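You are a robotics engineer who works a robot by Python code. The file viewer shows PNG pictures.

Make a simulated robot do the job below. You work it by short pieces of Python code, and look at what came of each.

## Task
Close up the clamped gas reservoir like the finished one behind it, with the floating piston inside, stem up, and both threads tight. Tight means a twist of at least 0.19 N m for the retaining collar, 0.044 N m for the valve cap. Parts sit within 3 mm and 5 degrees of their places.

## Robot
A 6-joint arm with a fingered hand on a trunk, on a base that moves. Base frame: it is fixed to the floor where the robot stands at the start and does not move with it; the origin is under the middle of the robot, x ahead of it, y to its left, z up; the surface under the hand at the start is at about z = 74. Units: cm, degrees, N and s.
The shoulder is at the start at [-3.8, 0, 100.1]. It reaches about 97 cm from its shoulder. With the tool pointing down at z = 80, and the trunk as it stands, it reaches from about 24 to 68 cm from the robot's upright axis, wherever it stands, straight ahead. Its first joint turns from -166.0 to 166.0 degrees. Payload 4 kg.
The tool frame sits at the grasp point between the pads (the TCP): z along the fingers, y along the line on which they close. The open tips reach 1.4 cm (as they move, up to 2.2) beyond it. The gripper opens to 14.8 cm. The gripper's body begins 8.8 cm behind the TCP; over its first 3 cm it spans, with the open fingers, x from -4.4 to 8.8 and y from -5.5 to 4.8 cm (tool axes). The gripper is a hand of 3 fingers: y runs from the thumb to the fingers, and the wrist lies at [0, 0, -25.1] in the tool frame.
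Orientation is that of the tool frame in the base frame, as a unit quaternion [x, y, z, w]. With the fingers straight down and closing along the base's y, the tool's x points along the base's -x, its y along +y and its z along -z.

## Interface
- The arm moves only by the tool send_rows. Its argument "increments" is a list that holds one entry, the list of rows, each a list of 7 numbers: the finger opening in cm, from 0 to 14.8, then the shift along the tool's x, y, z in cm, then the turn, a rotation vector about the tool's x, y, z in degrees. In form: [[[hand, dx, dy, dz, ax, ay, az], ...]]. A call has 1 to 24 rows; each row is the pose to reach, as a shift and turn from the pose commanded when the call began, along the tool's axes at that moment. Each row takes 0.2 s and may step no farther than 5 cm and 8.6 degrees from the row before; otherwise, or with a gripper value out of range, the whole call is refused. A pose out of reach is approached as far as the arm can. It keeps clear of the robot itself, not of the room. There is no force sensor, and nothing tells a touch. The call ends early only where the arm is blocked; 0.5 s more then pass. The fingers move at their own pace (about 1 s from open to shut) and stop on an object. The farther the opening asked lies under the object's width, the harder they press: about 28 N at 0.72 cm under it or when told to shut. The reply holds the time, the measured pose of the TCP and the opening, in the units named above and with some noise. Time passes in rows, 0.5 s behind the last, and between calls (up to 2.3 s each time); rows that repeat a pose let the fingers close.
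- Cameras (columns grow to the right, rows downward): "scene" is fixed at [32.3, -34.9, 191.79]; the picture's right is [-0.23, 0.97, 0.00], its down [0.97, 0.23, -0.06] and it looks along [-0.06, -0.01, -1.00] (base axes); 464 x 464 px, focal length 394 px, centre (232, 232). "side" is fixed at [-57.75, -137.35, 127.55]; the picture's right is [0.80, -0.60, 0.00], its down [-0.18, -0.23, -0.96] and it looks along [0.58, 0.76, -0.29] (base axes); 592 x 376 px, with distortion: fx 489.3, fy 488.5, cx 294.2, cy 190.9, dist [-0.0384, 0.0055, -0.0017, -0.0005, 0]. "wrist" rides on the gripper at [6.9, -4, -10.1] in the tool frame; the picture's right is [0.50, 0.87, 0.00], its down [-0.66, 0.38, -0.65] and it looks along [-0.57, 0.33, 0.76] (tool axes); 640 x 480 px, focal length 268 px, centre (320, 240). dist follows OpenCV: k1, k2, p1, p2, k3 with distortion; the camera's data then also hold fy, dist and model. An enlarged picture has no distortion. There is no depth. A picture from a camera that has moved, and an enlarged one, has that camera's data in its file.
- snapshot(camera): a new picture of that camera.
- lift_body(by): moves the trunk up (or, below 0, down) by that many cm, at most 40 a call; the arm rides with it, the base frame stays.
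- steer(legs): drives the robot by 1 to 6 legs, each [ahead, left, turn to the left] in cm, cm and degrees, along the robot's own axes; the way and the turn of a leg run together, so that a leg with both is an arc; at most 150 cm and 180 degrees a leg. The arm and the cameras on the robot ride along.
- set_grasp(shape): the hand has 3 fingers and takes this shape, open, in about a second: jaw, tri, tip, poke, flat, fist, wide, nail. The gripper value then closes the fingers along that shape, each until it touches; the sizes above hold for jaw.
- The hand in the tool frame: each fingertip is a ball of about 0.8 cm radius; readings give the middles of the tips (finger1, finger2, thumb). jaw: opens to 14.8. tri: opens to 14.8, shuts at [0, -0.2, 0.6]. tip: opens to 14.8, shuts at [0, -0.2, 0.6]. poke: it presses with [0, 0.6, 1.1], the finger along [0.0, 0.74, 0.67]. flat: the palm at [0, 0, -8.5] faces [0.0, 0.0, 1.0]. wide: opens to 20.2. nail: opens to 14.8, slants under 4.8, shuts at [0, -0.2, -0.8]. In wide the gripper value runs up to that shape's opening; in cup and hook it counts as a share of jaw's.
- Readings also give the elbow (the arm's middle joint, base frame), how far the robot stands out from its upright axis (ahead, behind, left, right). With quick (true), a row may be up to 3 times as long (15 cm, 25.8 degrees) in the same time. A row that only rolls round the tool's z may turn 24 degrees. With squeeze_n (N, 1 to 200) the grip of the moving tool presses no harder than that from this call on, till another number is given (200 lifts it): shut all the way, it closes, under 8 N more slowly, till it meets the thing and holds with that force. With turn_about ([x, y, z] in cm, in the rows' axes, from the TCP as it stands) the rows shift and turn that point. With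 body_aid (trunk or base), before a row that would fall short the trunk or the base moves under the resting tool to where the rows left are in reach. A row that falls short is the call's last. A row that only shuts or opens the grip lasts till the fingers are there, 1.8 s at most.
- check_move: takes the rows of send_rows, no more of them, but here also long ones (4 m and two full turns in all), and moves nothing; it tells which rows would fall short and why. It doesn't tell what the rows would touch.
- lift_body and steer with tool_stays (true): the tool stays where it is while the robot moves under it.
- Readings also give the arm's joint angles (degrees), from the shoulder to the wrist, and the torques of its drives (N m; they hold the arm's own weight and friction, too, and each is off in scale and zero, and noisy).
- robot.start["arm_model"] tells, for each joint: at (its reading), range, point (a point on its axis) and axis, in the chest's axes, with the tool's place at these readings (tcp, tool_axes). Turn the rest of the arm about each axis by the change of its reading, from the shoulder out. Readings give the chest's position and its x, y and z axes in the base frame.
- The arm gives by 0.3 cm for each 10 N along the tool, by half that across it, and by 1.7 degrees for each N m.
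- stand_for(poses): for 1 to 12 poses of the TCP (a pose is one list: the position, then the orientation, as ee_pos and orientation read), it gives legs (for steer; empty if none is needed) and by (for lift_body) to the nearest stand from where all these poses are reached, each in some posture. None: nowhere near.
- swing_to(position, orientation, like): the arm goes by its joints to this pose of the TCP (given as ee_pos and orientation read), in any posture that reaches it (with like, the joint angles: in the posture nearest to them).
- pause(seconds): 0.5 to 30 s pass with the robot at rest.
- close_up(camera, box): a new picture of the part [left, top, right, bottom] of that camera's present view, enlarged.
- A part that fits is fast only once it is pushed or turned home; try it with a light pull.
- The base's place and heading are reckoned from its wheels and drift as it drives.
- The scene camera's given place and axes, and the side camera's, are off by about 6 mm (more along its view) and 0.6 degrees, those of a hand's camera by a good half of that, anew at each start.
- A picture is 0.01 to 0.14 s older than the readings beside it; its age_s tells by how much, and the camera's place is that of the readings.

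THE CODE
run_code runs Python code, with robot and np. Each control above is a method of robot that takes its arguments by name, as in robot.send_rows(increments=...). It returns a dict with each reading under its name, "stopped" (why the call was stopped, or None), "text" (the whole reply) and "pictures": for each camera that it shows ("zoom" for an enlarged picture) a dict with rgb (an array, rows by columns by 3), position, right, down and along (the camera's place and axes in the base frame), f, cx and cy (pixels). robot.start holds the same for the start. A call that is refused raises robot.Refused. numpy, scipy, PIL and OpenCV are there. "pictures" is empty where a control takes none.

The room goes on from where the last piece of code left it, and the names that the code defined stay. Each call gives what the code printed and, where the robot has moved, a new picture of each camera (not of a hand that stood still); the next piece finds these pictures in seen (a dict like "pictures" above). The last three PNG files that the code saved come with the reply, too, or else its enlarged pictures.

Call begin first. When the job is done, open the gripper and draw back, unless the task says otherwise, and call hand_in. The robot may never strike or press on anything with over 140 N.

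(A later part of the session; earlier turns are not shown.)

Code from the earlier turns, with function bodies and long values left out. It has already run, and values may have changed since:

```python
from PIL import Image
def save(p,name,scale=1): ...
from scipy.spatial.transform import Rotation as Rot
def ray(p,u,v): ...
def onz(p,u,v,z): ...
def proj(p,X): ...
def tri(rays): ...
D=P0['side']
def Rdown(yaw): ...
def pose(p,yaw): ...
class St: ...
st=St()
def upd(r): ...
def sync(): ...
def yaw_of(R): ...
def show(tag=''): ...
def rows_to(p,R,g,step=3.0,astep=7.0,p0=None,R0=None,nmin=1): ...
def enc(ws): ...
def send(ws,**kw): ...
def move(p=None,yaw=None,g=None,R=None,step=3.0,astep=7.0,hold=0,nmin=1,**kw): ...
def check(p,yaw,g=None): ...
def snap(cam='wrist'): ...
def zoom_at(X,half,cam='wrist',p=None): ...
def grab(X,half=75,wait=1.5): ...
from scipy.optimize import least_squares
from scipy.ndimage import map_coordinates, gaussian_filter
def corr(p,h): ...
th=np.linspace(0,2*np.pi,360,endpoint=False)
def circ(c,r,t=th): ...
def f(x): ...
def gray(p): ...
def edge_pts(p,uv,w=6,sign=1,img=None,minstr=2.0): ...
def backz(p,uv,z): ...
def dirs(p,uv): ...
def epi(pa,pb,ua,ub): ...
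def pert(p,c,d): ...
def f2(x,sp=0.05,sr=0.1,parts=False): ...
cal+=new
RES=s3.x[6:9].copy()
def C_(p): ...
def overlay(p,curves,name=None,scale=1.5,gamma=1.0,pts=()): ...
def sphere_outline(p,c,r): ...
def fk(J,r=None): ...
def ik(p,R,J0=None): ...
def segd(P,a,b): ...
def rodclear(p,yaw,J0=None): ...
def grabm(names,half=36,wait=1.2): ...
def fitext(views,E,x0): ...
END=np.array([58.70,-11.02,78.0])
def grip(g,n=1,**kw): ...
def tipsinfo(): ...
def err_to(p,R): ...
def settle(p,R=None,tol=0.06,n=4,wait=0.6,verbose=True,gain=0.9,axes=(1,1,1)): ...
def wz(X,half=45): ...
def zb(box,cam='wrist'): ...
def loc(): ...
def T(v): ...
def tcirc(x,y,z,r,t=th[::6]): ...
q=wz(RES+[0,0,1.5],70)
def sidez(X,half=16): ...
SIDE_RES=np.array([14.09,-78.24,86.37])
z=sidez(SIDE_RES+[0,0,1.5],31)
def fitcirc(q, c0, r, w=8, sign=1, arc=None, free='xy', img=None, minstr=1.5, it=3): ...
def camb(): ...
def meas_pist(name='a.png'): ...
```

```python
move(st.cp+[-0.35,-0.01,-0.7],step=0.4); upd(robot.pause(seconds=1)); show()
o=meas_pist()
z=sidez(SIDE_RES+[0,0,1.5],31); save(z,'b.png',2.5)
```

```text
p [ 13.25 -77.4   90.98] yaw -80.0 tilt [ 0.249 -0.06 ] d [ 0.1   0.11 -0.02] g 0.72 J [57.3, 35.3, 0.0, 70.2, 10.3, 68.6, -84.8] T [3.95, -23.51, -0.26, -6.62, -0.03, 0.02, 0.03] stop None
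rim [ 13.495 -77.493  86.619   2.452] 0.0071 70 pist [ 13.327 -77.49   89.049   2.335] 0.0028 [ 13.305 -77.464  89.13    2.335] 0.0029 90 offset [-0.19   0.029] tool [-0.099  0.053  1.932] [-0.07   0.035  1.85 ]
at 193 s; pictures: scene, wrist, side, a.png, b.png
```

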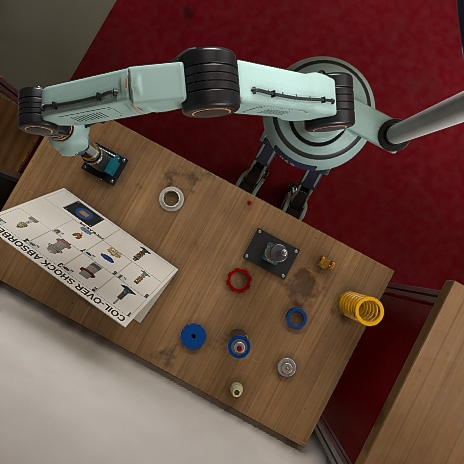

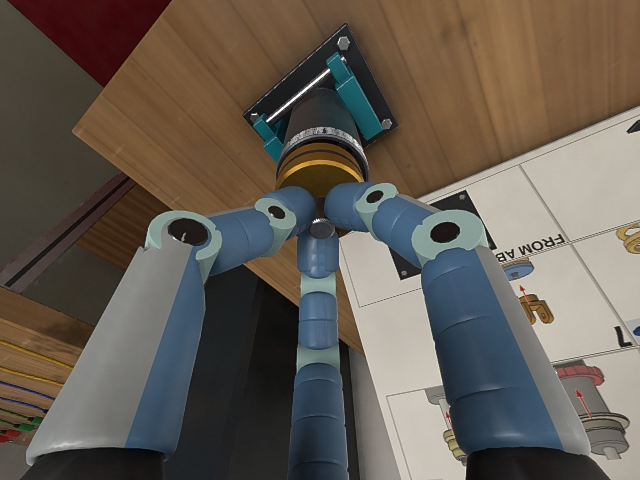

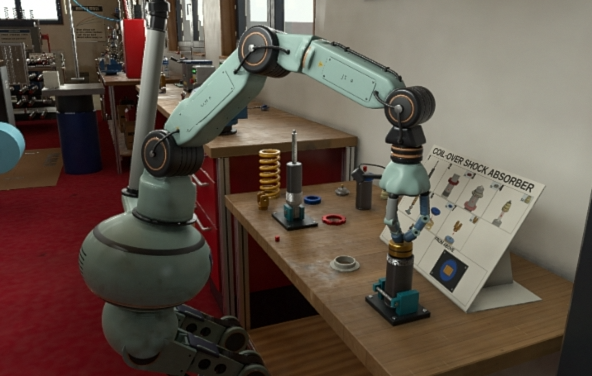

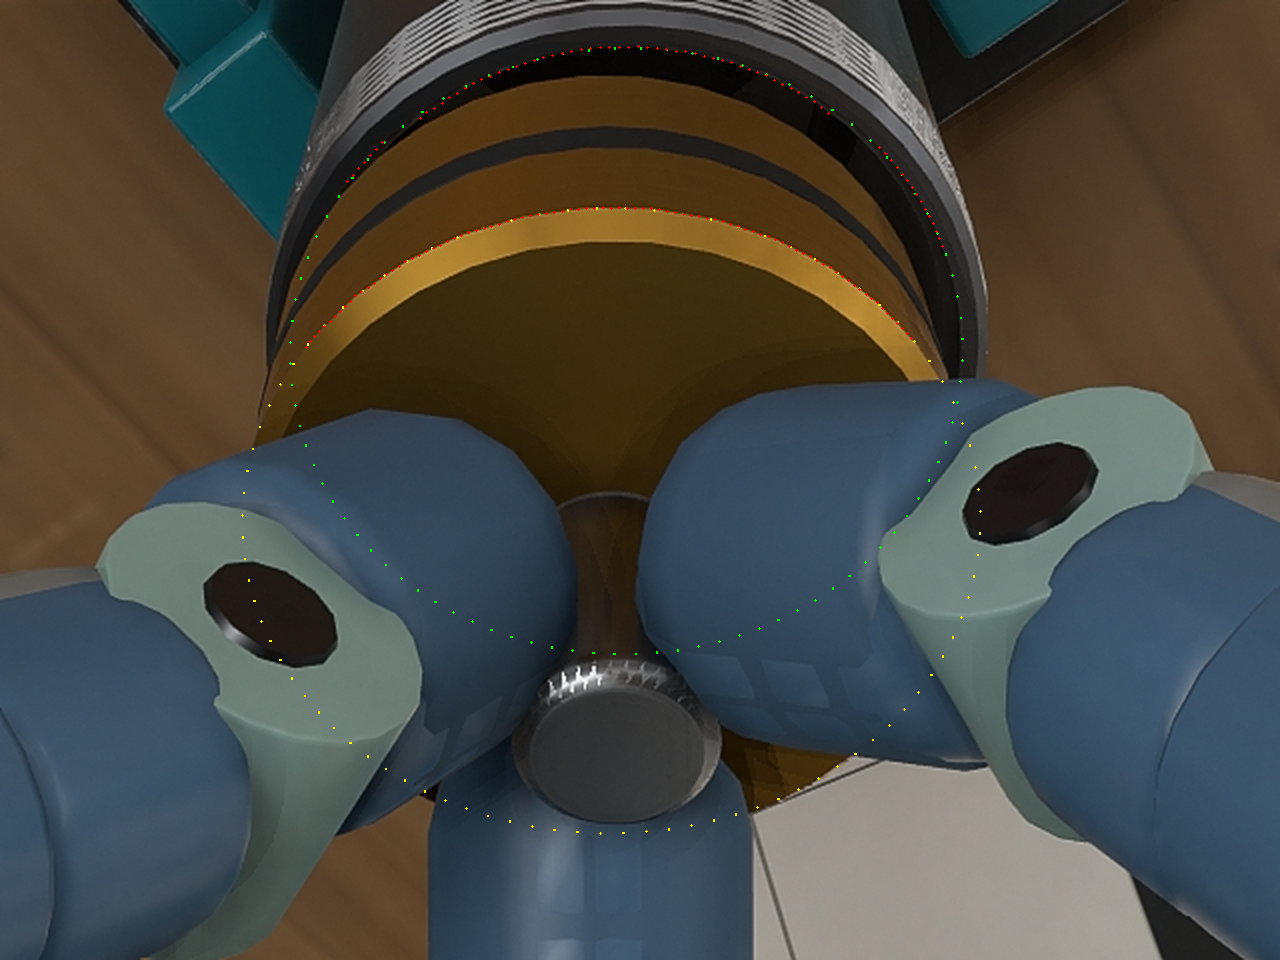

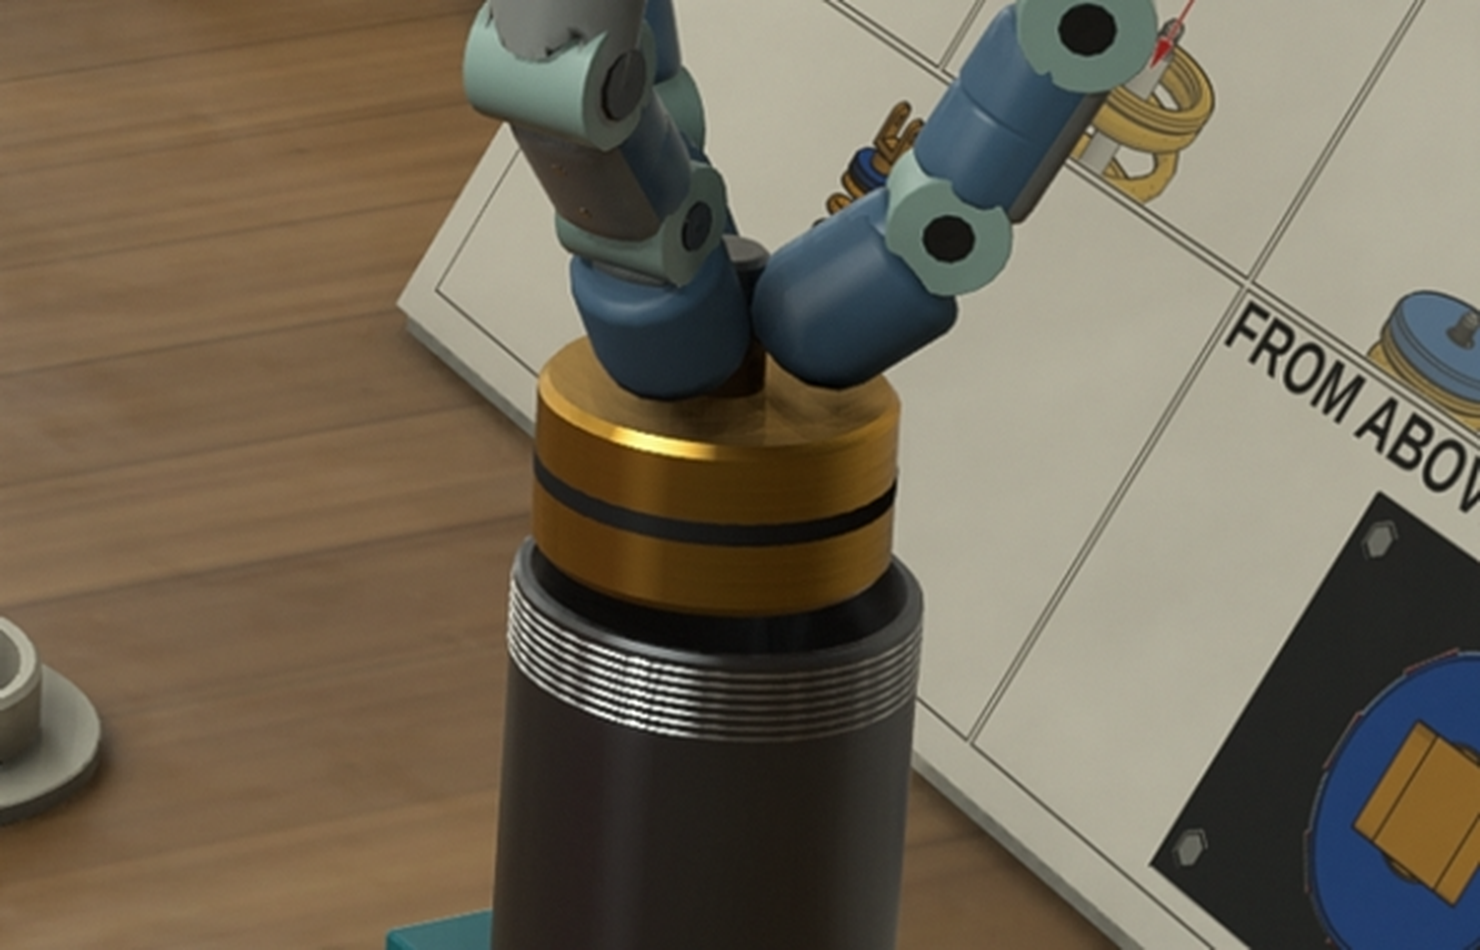

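```python
tp=np.array([c['R'].inv().apply(C_(c['full'])['position']-c['p']) for c in cal]); print(tp.mean(0),tp.std(0))
tr=Rot.from_matrix([c['R'].inv().as_matrix()@np.stack([C_(c['full'])[k] for k in('right','down','along')],1) for c in cal]); CAM_R=tr.mean(); print(np.degrees((tr*CAM_R.inv()).magnitude()).round(2))
CAM_P=tp.mean(0)
def at(p,P,R):
    q=dict(p); q['position']=np.array(P)+R.apply(CAM_P); q['right'],q['down'],q['along']=(R*CAM_R).as_matrix().T; return q
def est(): return st.cp+st.off, st.cR
st.off=np.array([0.09,0.0,-0.03])
FULL=dict(f=267.6,cx=320.,cy=240.,rgb=np.zeros((480,640,3)))
def wz(X,half=45):
    P,R=est(); return at(zoom_at(X,half,p=at(FULL,P,R)),P,R)
def T(v): P,R=est(); return P+R.apply(v)
def tcirc(x,y,z,r,t=th[::6]): P,R=est(); return P+R.apply(circ([x,y,z],r,t))
def camb(): v=st.cR.apply(CAM_P); return np.degrees(np.arctan2(v[1],v[0]))
def intool(X): P,R=est(); return R.inv().apply(np.array(X)[:3]-P)
def meas_pist(name='a.png'):
    q=wz(RES+[0,0,1.0],62); b=camb()
    rim,P1,e1=fitcirc(q,RES,2.452,w=9,arc=(b,65))
    top,P2,e2=fitcirc(q,T([-0.05,0.12,1.88]),2.335,w=7,sign=-1,arc=(b,50),free='xy')
    print('rim',rim,e1,len(P1),'pist',top,e2,'offset',top[:2]-rim[:2],'tool',intool(top))
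    overlay(q,[circ(rim[:3],rim[3],th[::4]),circ(top[:3],top[3],th[::4])],name,scale=2,pts=np.r_[P1,P2]); return top[:2]-rim[:2]
o=meas_pist()
move(st.cp+[0.15,0.0,-0.2],step=0.4); upd(robot.pause(seconds=1)); show()
o=meas_pist()
z=sidez(SIDE_RES+[0,0,1.5],31); save(z,'b.png',2.5)
```

```text
[ 6.391 -3.574 -9.32 ] [0.099 0.088 0.097]
[0.09 0.08 0.11 0.2  0.08 0.06 0.01 0.04 0.05 0.05 0.17 0.13 0.07 0.16 0.14 0.11 0.17 0.12 0.15 0.16 0.24 0.14]
rim [ 13.542 -77.458  86.619   2.452] 0.0074 72 pist [ 13.377 -77.446  89.09    2.335] 0.0027 offset [-0.165  0.012] tool [0.04  0.146 1.88 ]
 p [ 13.43 -77.55  90.98] yaw -80.0 tilt [ 0.249 -0.06 ] d [ 0.13 -0.04  0.18] g 0.72 J [57.2, 35.6, 0.0, 70.0, 10.3, 68.5, -84.6] T [3.89, -23.65, -0.26, -6.69, -0.02, 0.02, 0.03] stop None
rim [ 13.509 -77.382  86.619   2.452] 0.004 82 pist [ 13.527 -77.445  88.89    2.335] 0.0026 offset [ 0.018 -0.064] tool [0.04  0.146 1.88 ]
at 195 s; pictures: scene, wrist, side, a.png, b.png
```

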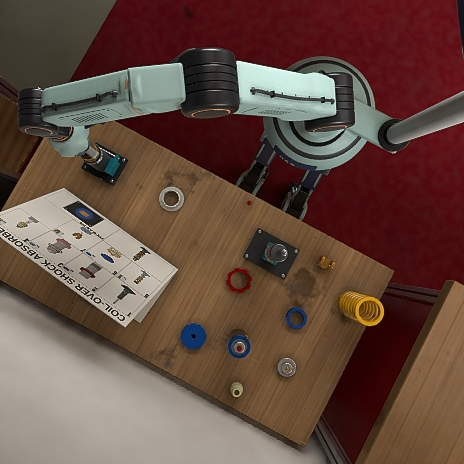

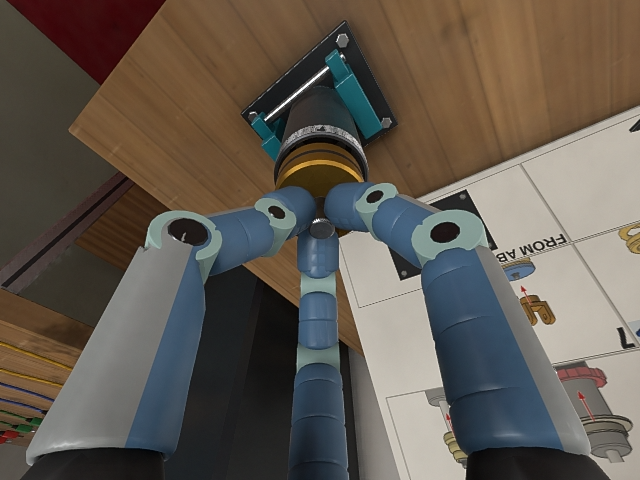

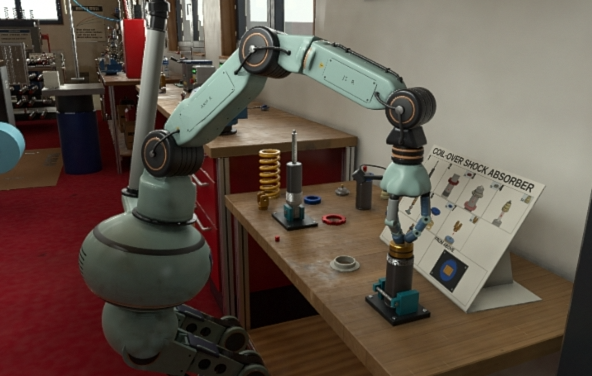

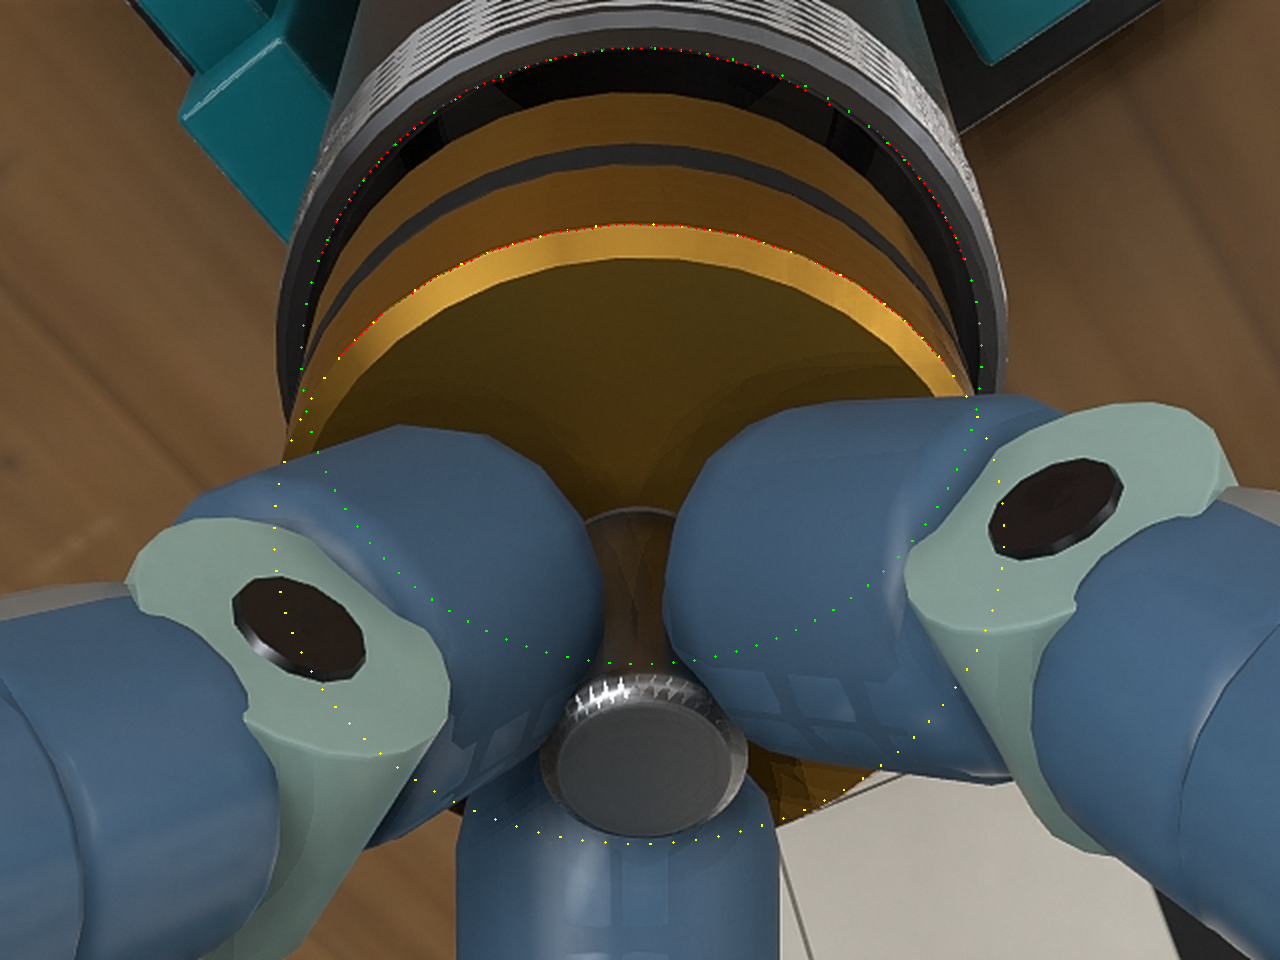

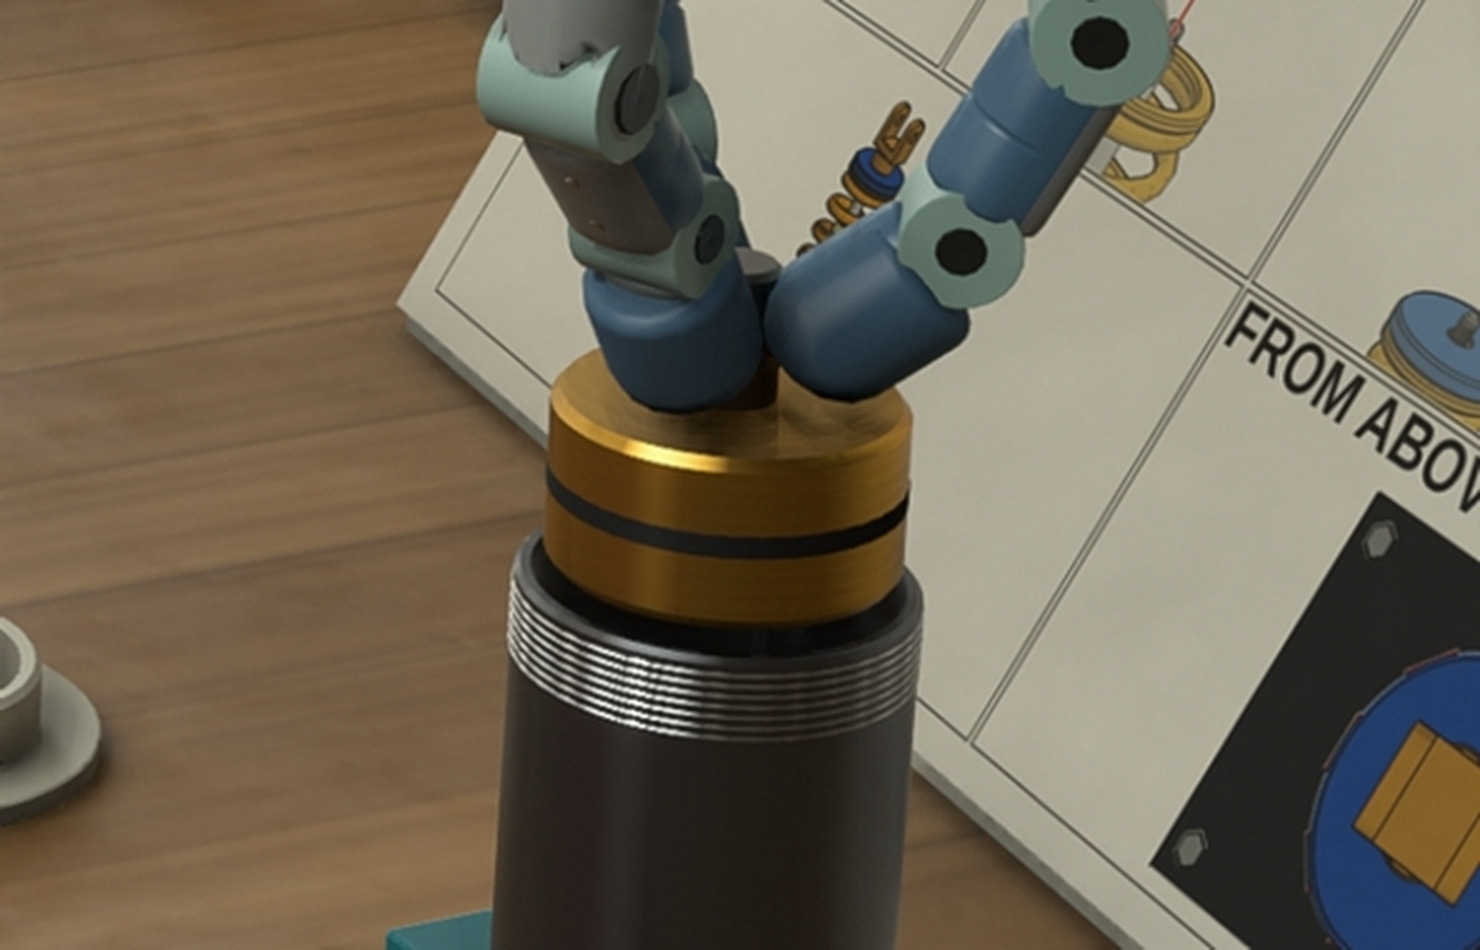

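```python
move(st.cp+[-0.03,0.07,-0.15],step=0.15); move(st.cp+[0,0,-0.75],step=0.12); upd(robot.pause(seconds=0.6)); show(); tipsinfo()
q=wz(RES+[0,0,1.0],62); overlay(q,[circ(RES,2.452,th[::4]),tcirc(0.04,0.146,1.88,2.335)],'a.png',scale=1.5)
z=sidez(SIDE_RES+[0,0,1.5],31); save(z,'b.png',2)
```

```text
p [ 13.29 -77.47  89.83] yaw -80.0 tilt [ 0.249 -0.06 ] d [ 0.02 -0.03 -0.07] g 0.71 J [57.1, 36.1, 0.0, 70.9, 10.4, 67.1, -84.8] T [4.4, -23.63, -0.19, -6.61, -0.22, -0.03, 0.04] stop None
jaw cmd 0 w 0.71 [[1.02, 0.6, 0.54], [-1.03, 0.61, 0.47], [-0.05, -1.02, 0.58]] r [1.18 1.2  1.02]
at 198 s; pictures: scene, wrist, side, a.png, b.png
```

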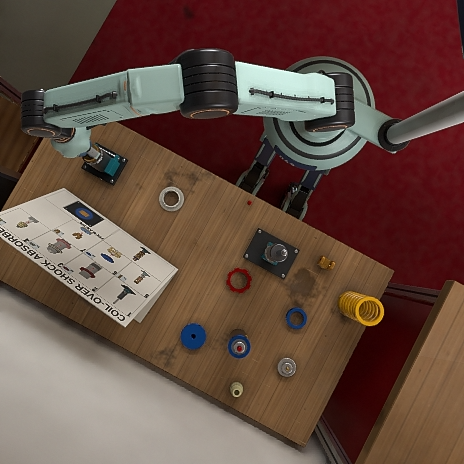

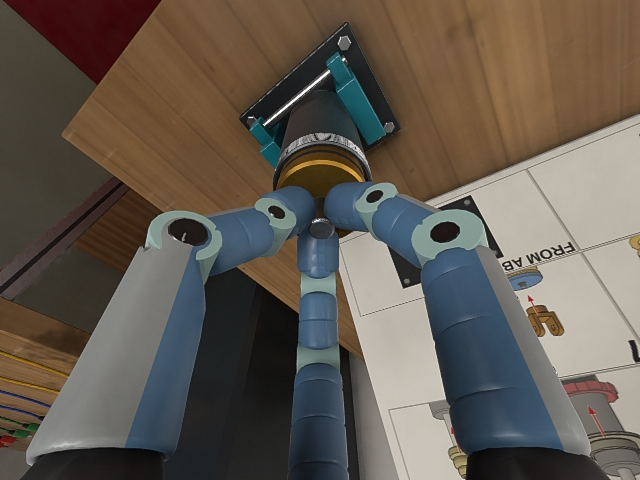

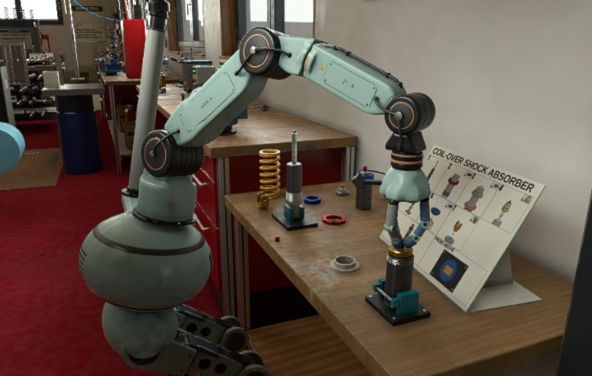

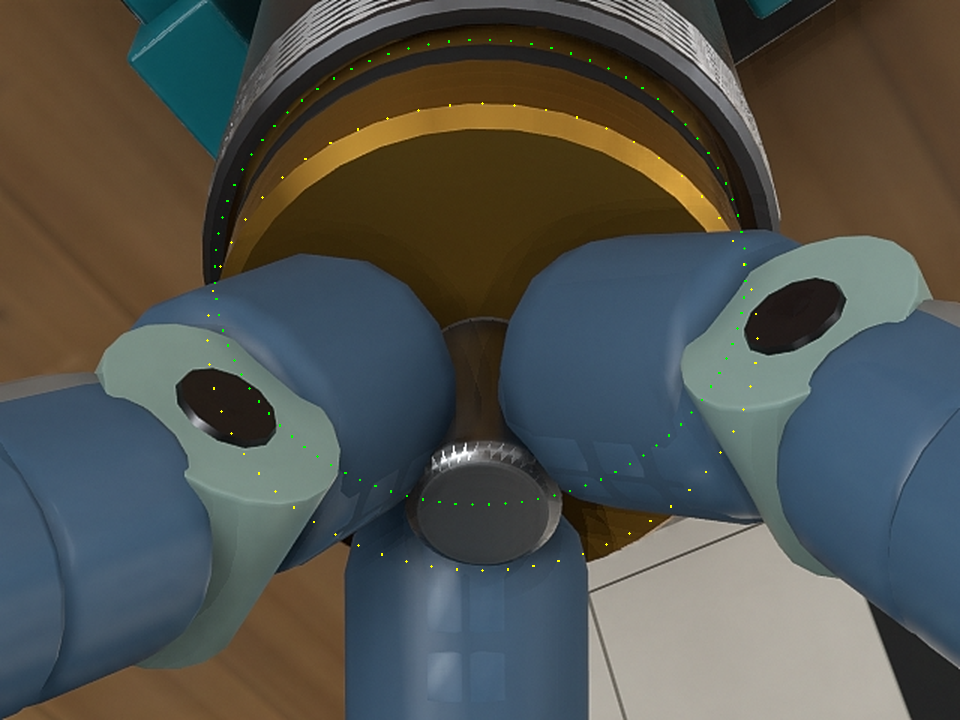

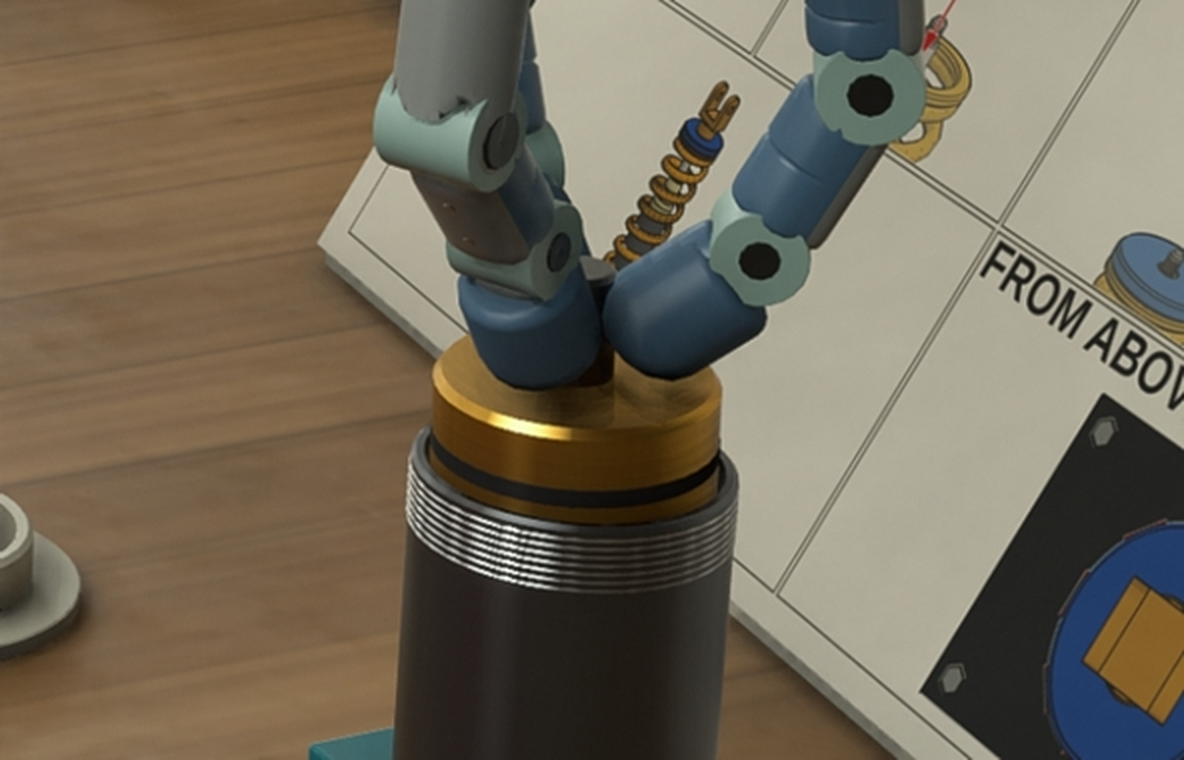

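```python
def tq(n=5):
    a=[];P=[]
    for i in range(n): upd(robot.pause(seconds=0.5)); a.append(st.r['joint torques'])
    return np.mean(a,0)
for z in [89.2,88.5,88.0]:
    move([st.cp[0]+0.02,st.cp[1]+0.01,z],step=0.15); print(z,tq(3),st.p-st.cp,st.r['grip_width'])
q=wz(RES+[0,0,1.0],62); overlay(q,[circ(RES,2.452,th[::4]),tcirc(0.04,0.146,1.88,2.335)],'a.png',scale=1.5)
z=sidez(SIDE_RES+[0,0,1.5],31); save(z,'b.png',2)
```

```text
89.2 [  4.173 -23.423  -0.213  -6.283  -0.143   0.167   0.027] [ 0.1  -0.13 -0.01] 0.71
88.5 [  3.863 -23.867  -0.247  -6.53   -0.033   0.023   0.02 ] [ 0.08 -0.03 -0.02] 0.69
88.0 [  3.943 -23.887  -0.213  -6.62   -0.027   0.047   0.023] [ 0.15 -0.06  0.  ] 0.69
at 207 s; pictures: scene, wrist, side, a.png, b.png
```

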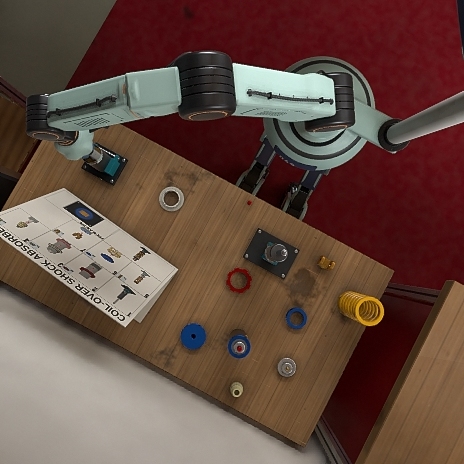

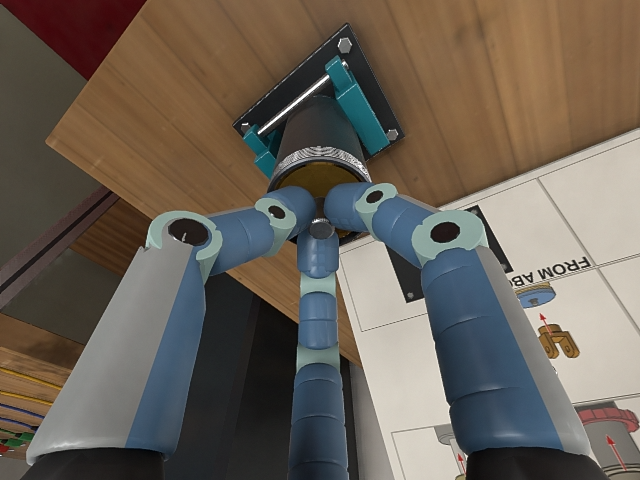

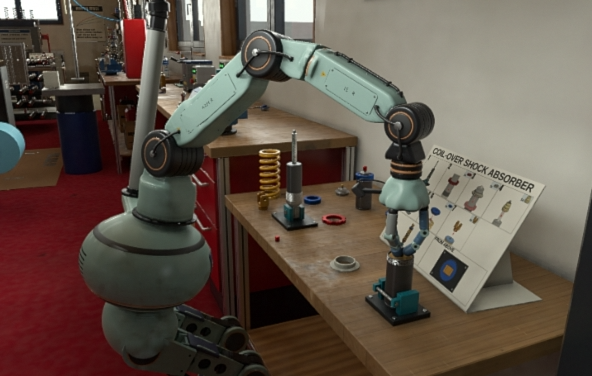

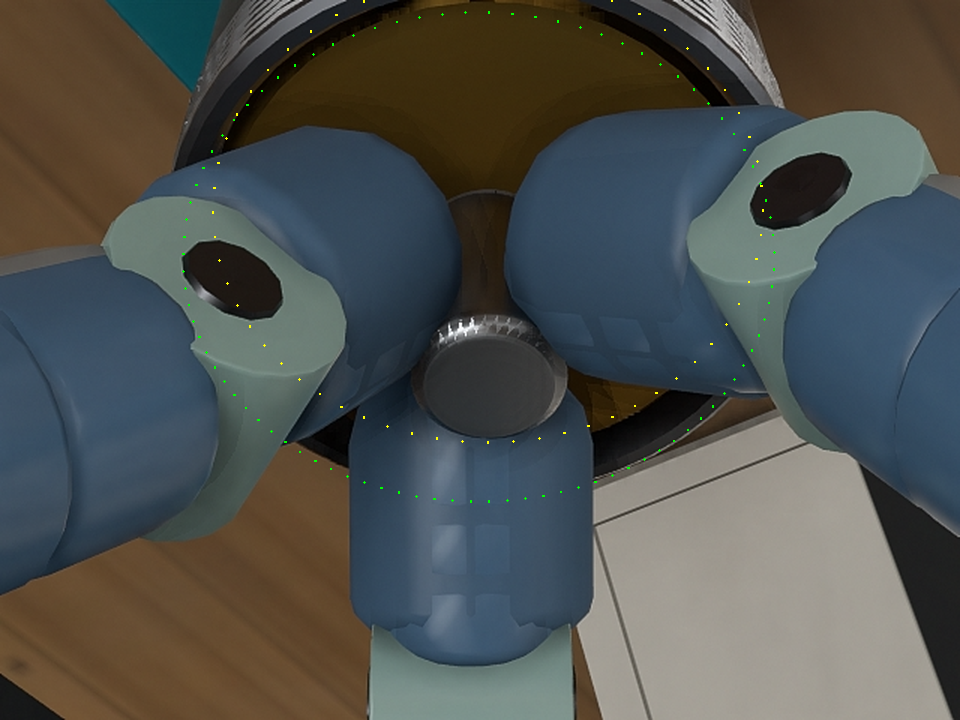

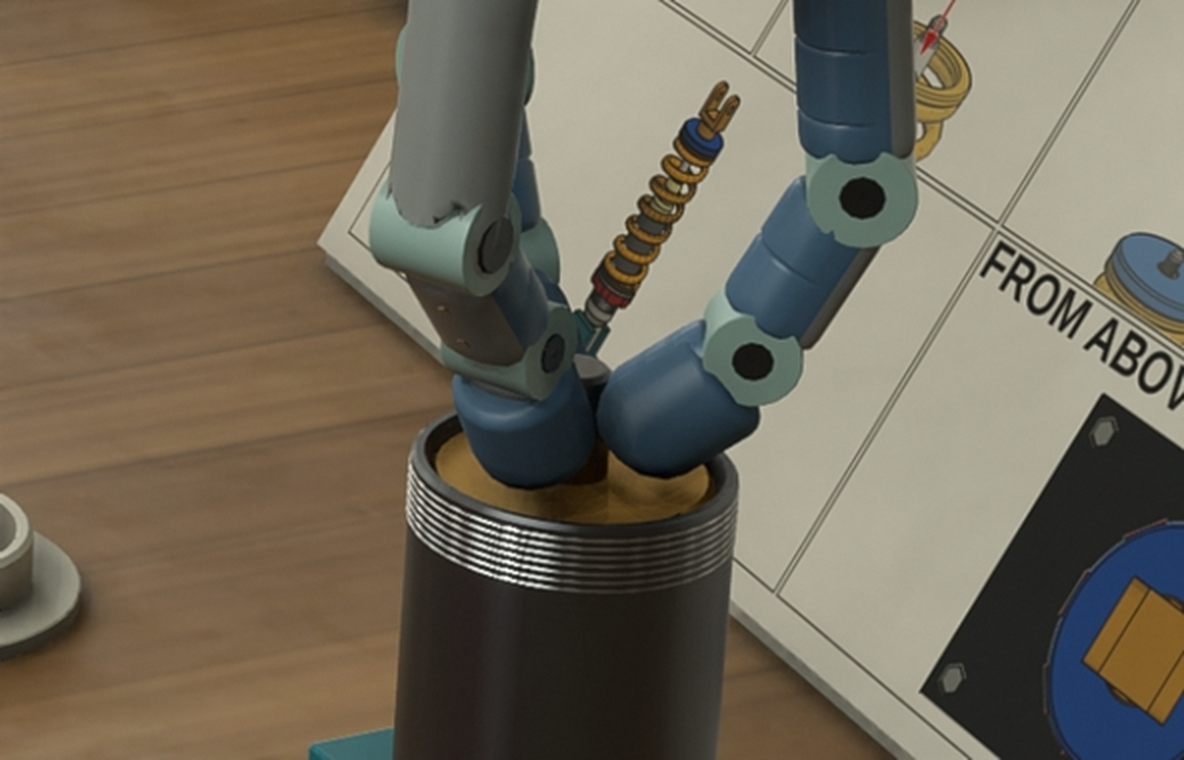

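```python
move(st.cp+[0,0,-0.2],step=0.1); print(tq(2))
grip(1.6,3); print(tq(2)); tipsinfo()
move(st.cp+[0,0,3],step=1); grip(6,2); move([13.5,-77.5,94]); move([15.5,-80,94],g=8); upd(robot.pause(seconds=0.8)); show()
q=wz(RES+[0,0,-2],62); overlay(q,[circ(RES,2.452,th[::4]),circ([13.6,-77.52,82.9],2.335,th[::6]),circ([13.6,-77.52,84.85],0.6,th[::12])],'a.png',scale=2,gamma=0.7)
```

```text
[  3.66  -23.285  -0.22   -5.665  -0.025   0.53    0.025]
[  3.78  -23.4    -0.225  -6.28   -0.03    0.02    0.035]
jaw cmd 1.6 w 1.49 [[1.44, 0.79, 0.6], [-1.29, 0.78, 0.6], [0.03, -1.61, 0.67]] r [1.64 1.51 1.61]
 p [ 15.53 -79.97  93.83] yaw -80.0 tilt [ 0.249 -0.06 ] d [ 0.03  0.03 -0.17] g 7.9 J [56.5, 40.4, 0.0, 55.9, 9.7, 77.5, -82.3] T [4.03, -24.52, -0.23, -6.55, -0.03, 0.04, 0.02] stop None
at 216 s; pictures: scene, wrist, side, a.png
```

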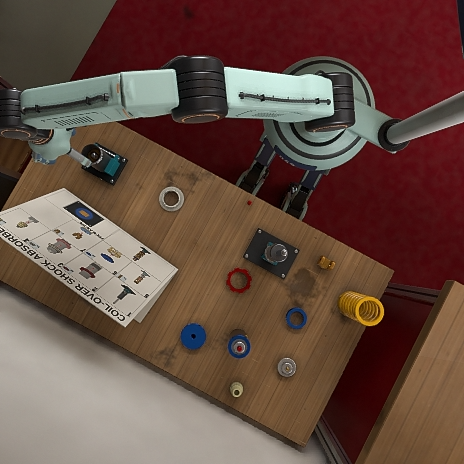

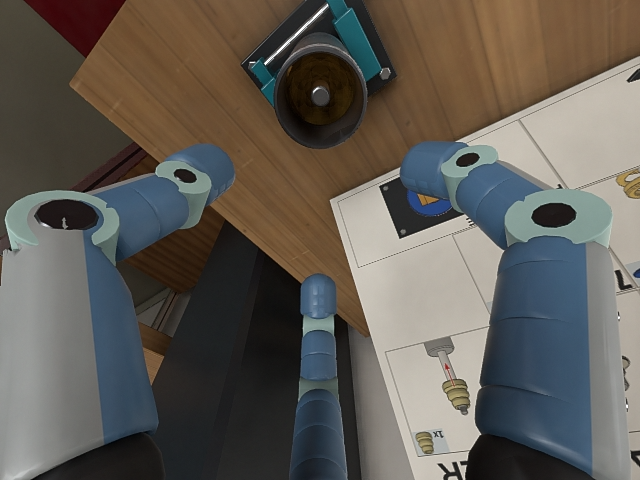

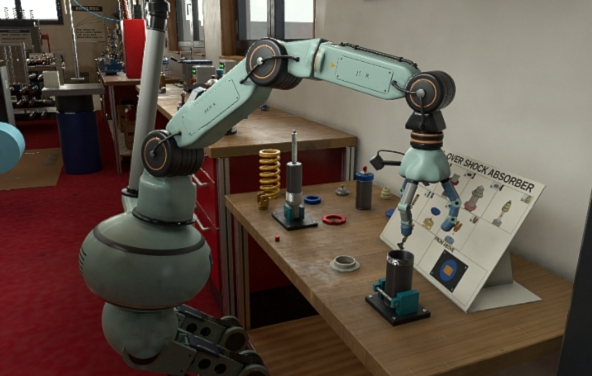

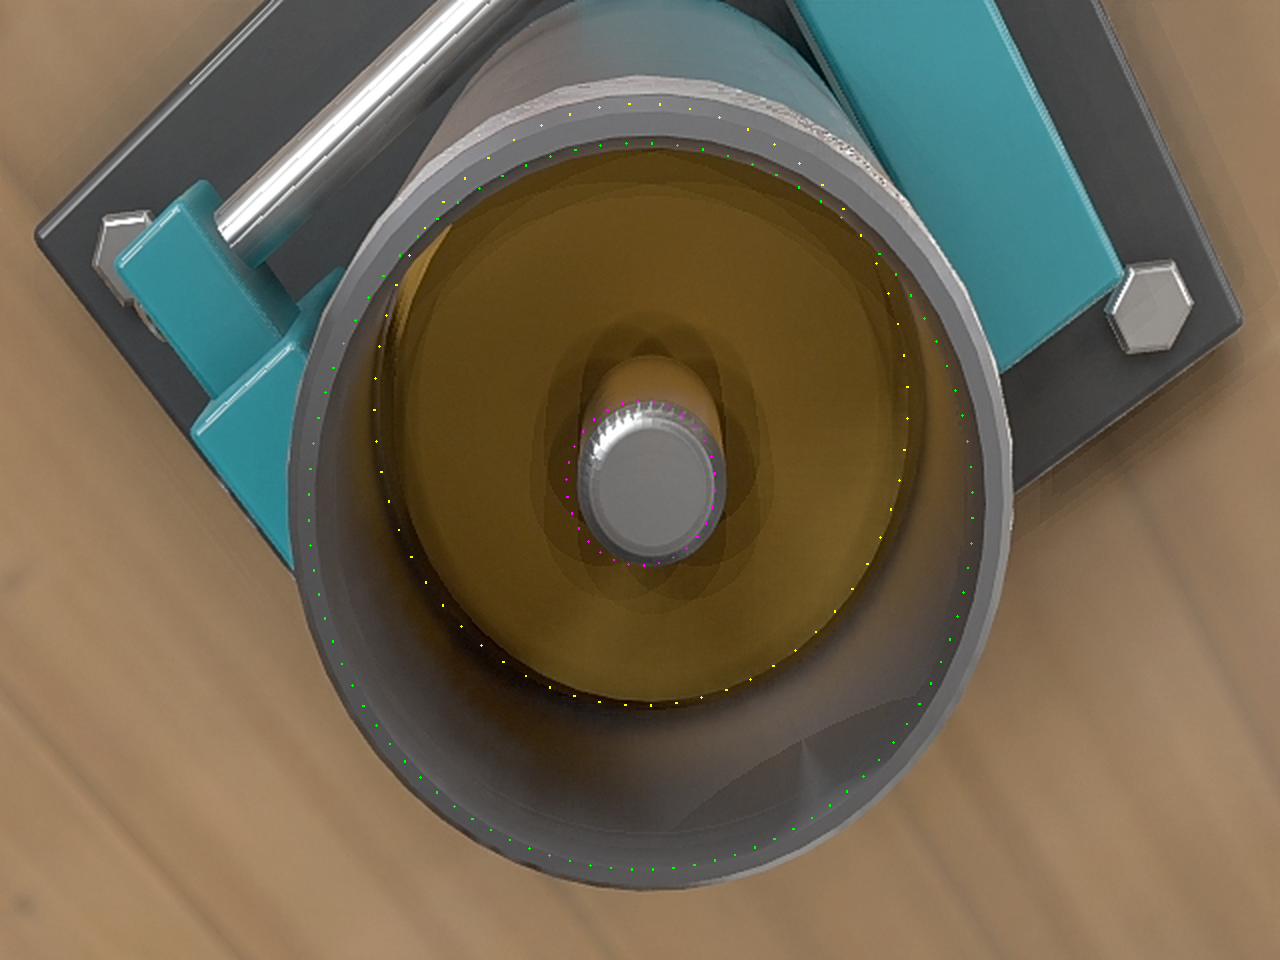

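```python
q1=q
move([12,-75.6,91],g=9); upd(robot.pause(seconds=0.8)); q2=wz(RES+[0,0,-1],62)
overlay(q2,[circ(RES,2.452,th[::4]),circ([13.6,-77.52,82.9],2.335,th[::6]),circ([13.6,-77.52,84.85],0.6,th[::12])],'a.png',scale=2,gamma=0.7)
move([13.5,-77.5,110],g=6); move([30,-50,110],yaw=-90); move([50,-15,108],yaw=-120); move([58.7,-11.1,96]); move([58.7,-11.1,82],step=2); st.off=np.array([0.0,0.08,0.0]); upd(robot.pause(seconds=1)); show()
q=wz(END-[0,0,1.5],55)
overlay(q,[circ(END,0.38,th[::20]),circ([58.7,-11.02,76.75],1.48,th[::8]),circ([58.7,-11.02,75.69],2.63,th[::6])],'b.png',scale=2)
```

```text
p [ 58.57 -11.22  82.05] yaw -120.0 tilt [ 0.057 -0.099] d [-0.13 -0.12  0.05] g 5.92 J [-22.9, 50.5, 0.0, 48.3, -4.8, 70.8, 39.8] T [-1.16, -27.16, -0.25, -6.54, 0.01, 0.03, 0.02] stop None
at 230 s; pictures: scene, wrist, side, a.png, b.png
```

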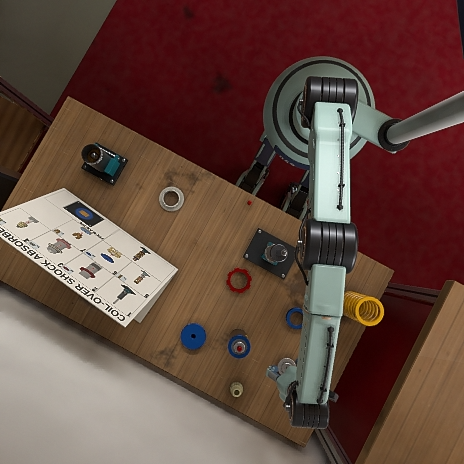

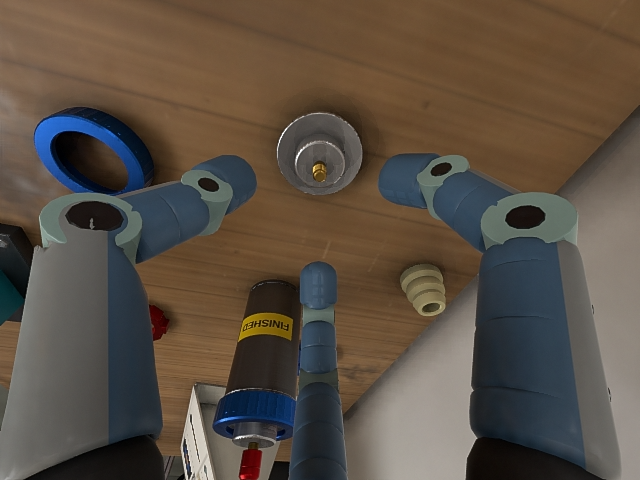

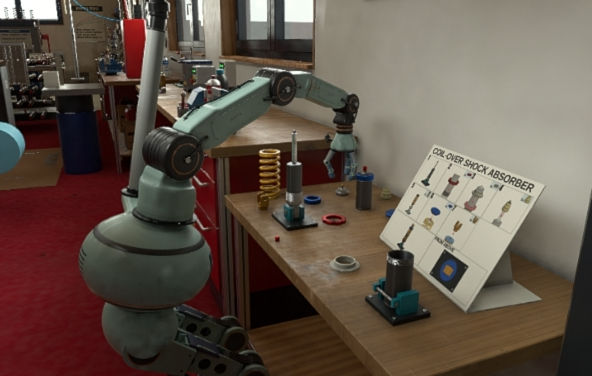

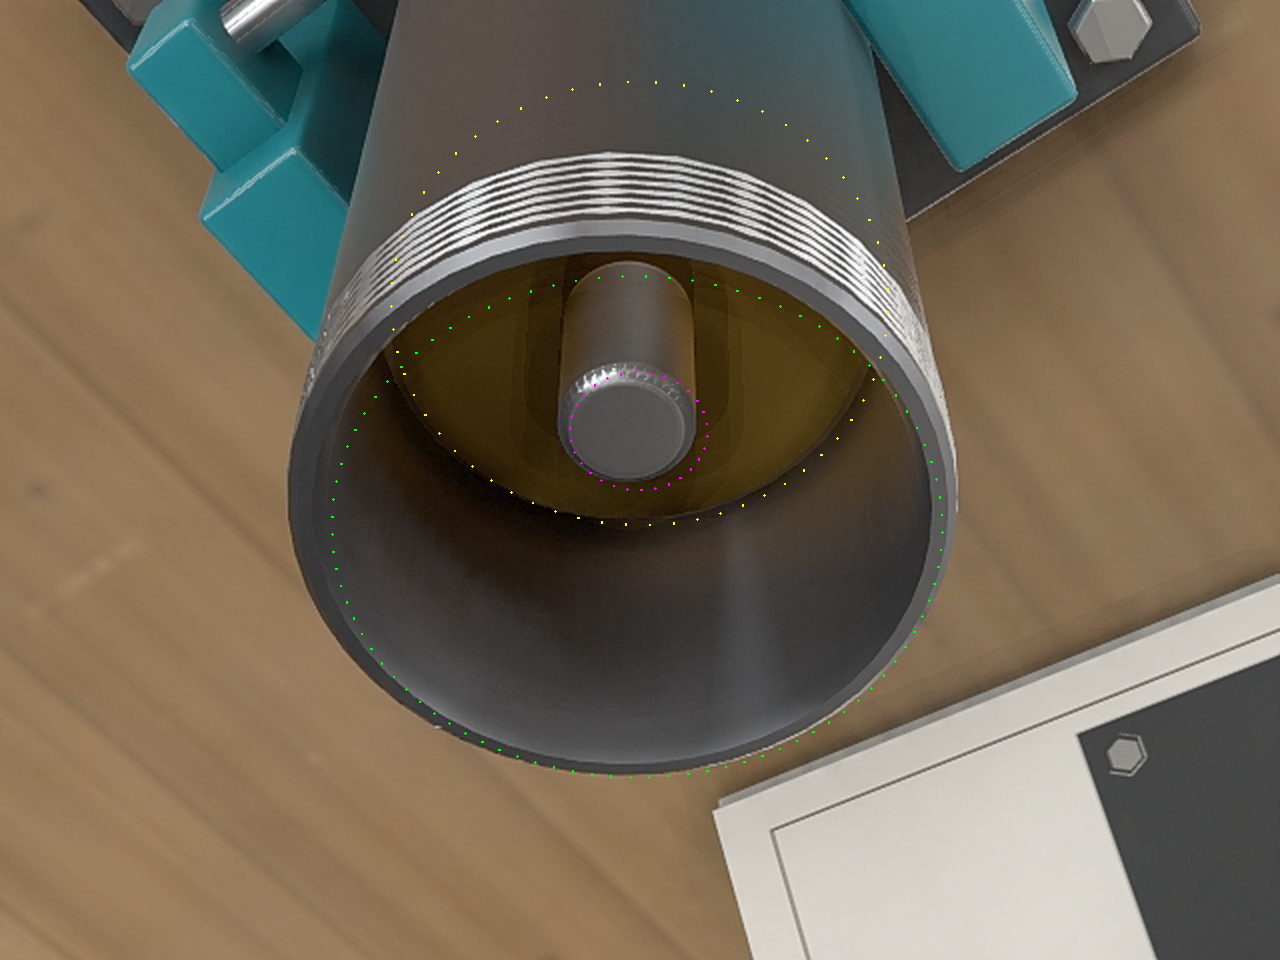

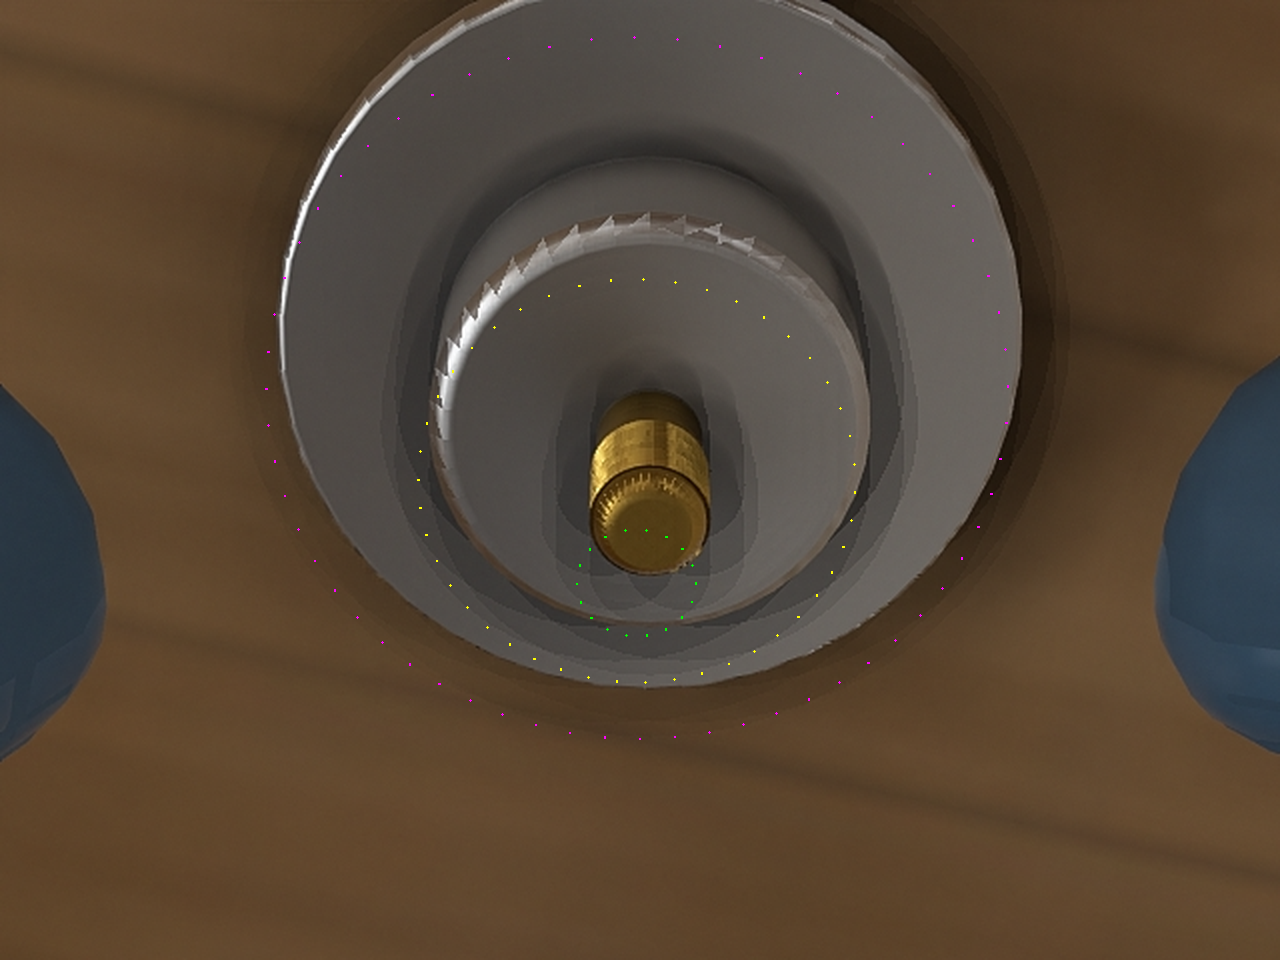

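```python
b=camb(); fl,P,e=fitcirc(q,[58.6,-10.6,75.69],2.63,w=14,sign=-1,free='xyz',arc=(b+180,130)); print(fl,e,intool(fl))
move([58.7,-11.1,93],yaw=-110)
ims=[]
for sh in ['tip','tri','jaw']:
    upd(robot.set_grasp(shape=sh)); st.g=14.8
    for g in (3,1.2):
        grip(g,3); tipsinfo(); ims.append(zoom_at(st.p+[0,0,2],16,cam='side',p=D)['rgb'])
Image.fromarray(np.hstack([np.vstack(ims[i:i+2]) for i in (0,2,4)])).save('a.png')
```

```text
[ 58.795 -10.702  75.444   2.63 ] 0.0038 [ 0.323 -0.077  6.556]
tip cmd 3 w 3.08 [[2.0, 1.12, 0.6], [-2.05, 1.13, 0.6], [-0.03, -2.36, 0.59]] r [2.29 2.34 2.36]
tip cmd 1.2 w 1.11 [[1.23, 0.71, 0.63], [-1.08, 0.65, 0.61], [0.06, -1.45, 0.6]] r [1.42 1.26 1.45]
tri cmd 3 w 2.97 [[1.98, 1.1, 0.61], [-1.85, 1.13, 0.53], [-0.04, -2.35, 0.62]] r [2.27 2.17 2.35]
tri cmd 1.2 w 1.1 [[1.23, 0.74, 0.63], [-1.29, 0.66, 0.58], [0.02, -1.34, 0.65]] r [1.44 1.45 1.34]
jaw cmd 3 w 3.01 [[1.99, 1.13, 0.5], [-2.01, 1.18, 0.61], [-0.02, -2.26, 0.57]] r [2.29 2.33 2.26]
jaw cmd 1.2 w 1.14 [[1.22, 0.71, 0.58], [-1.2, 0.65, 0.59], [-0.04, -1.37, 0.57]] r [1.41 1.36 1.37]
at 248 s; pictures: scene, wrist, side, a.png
```

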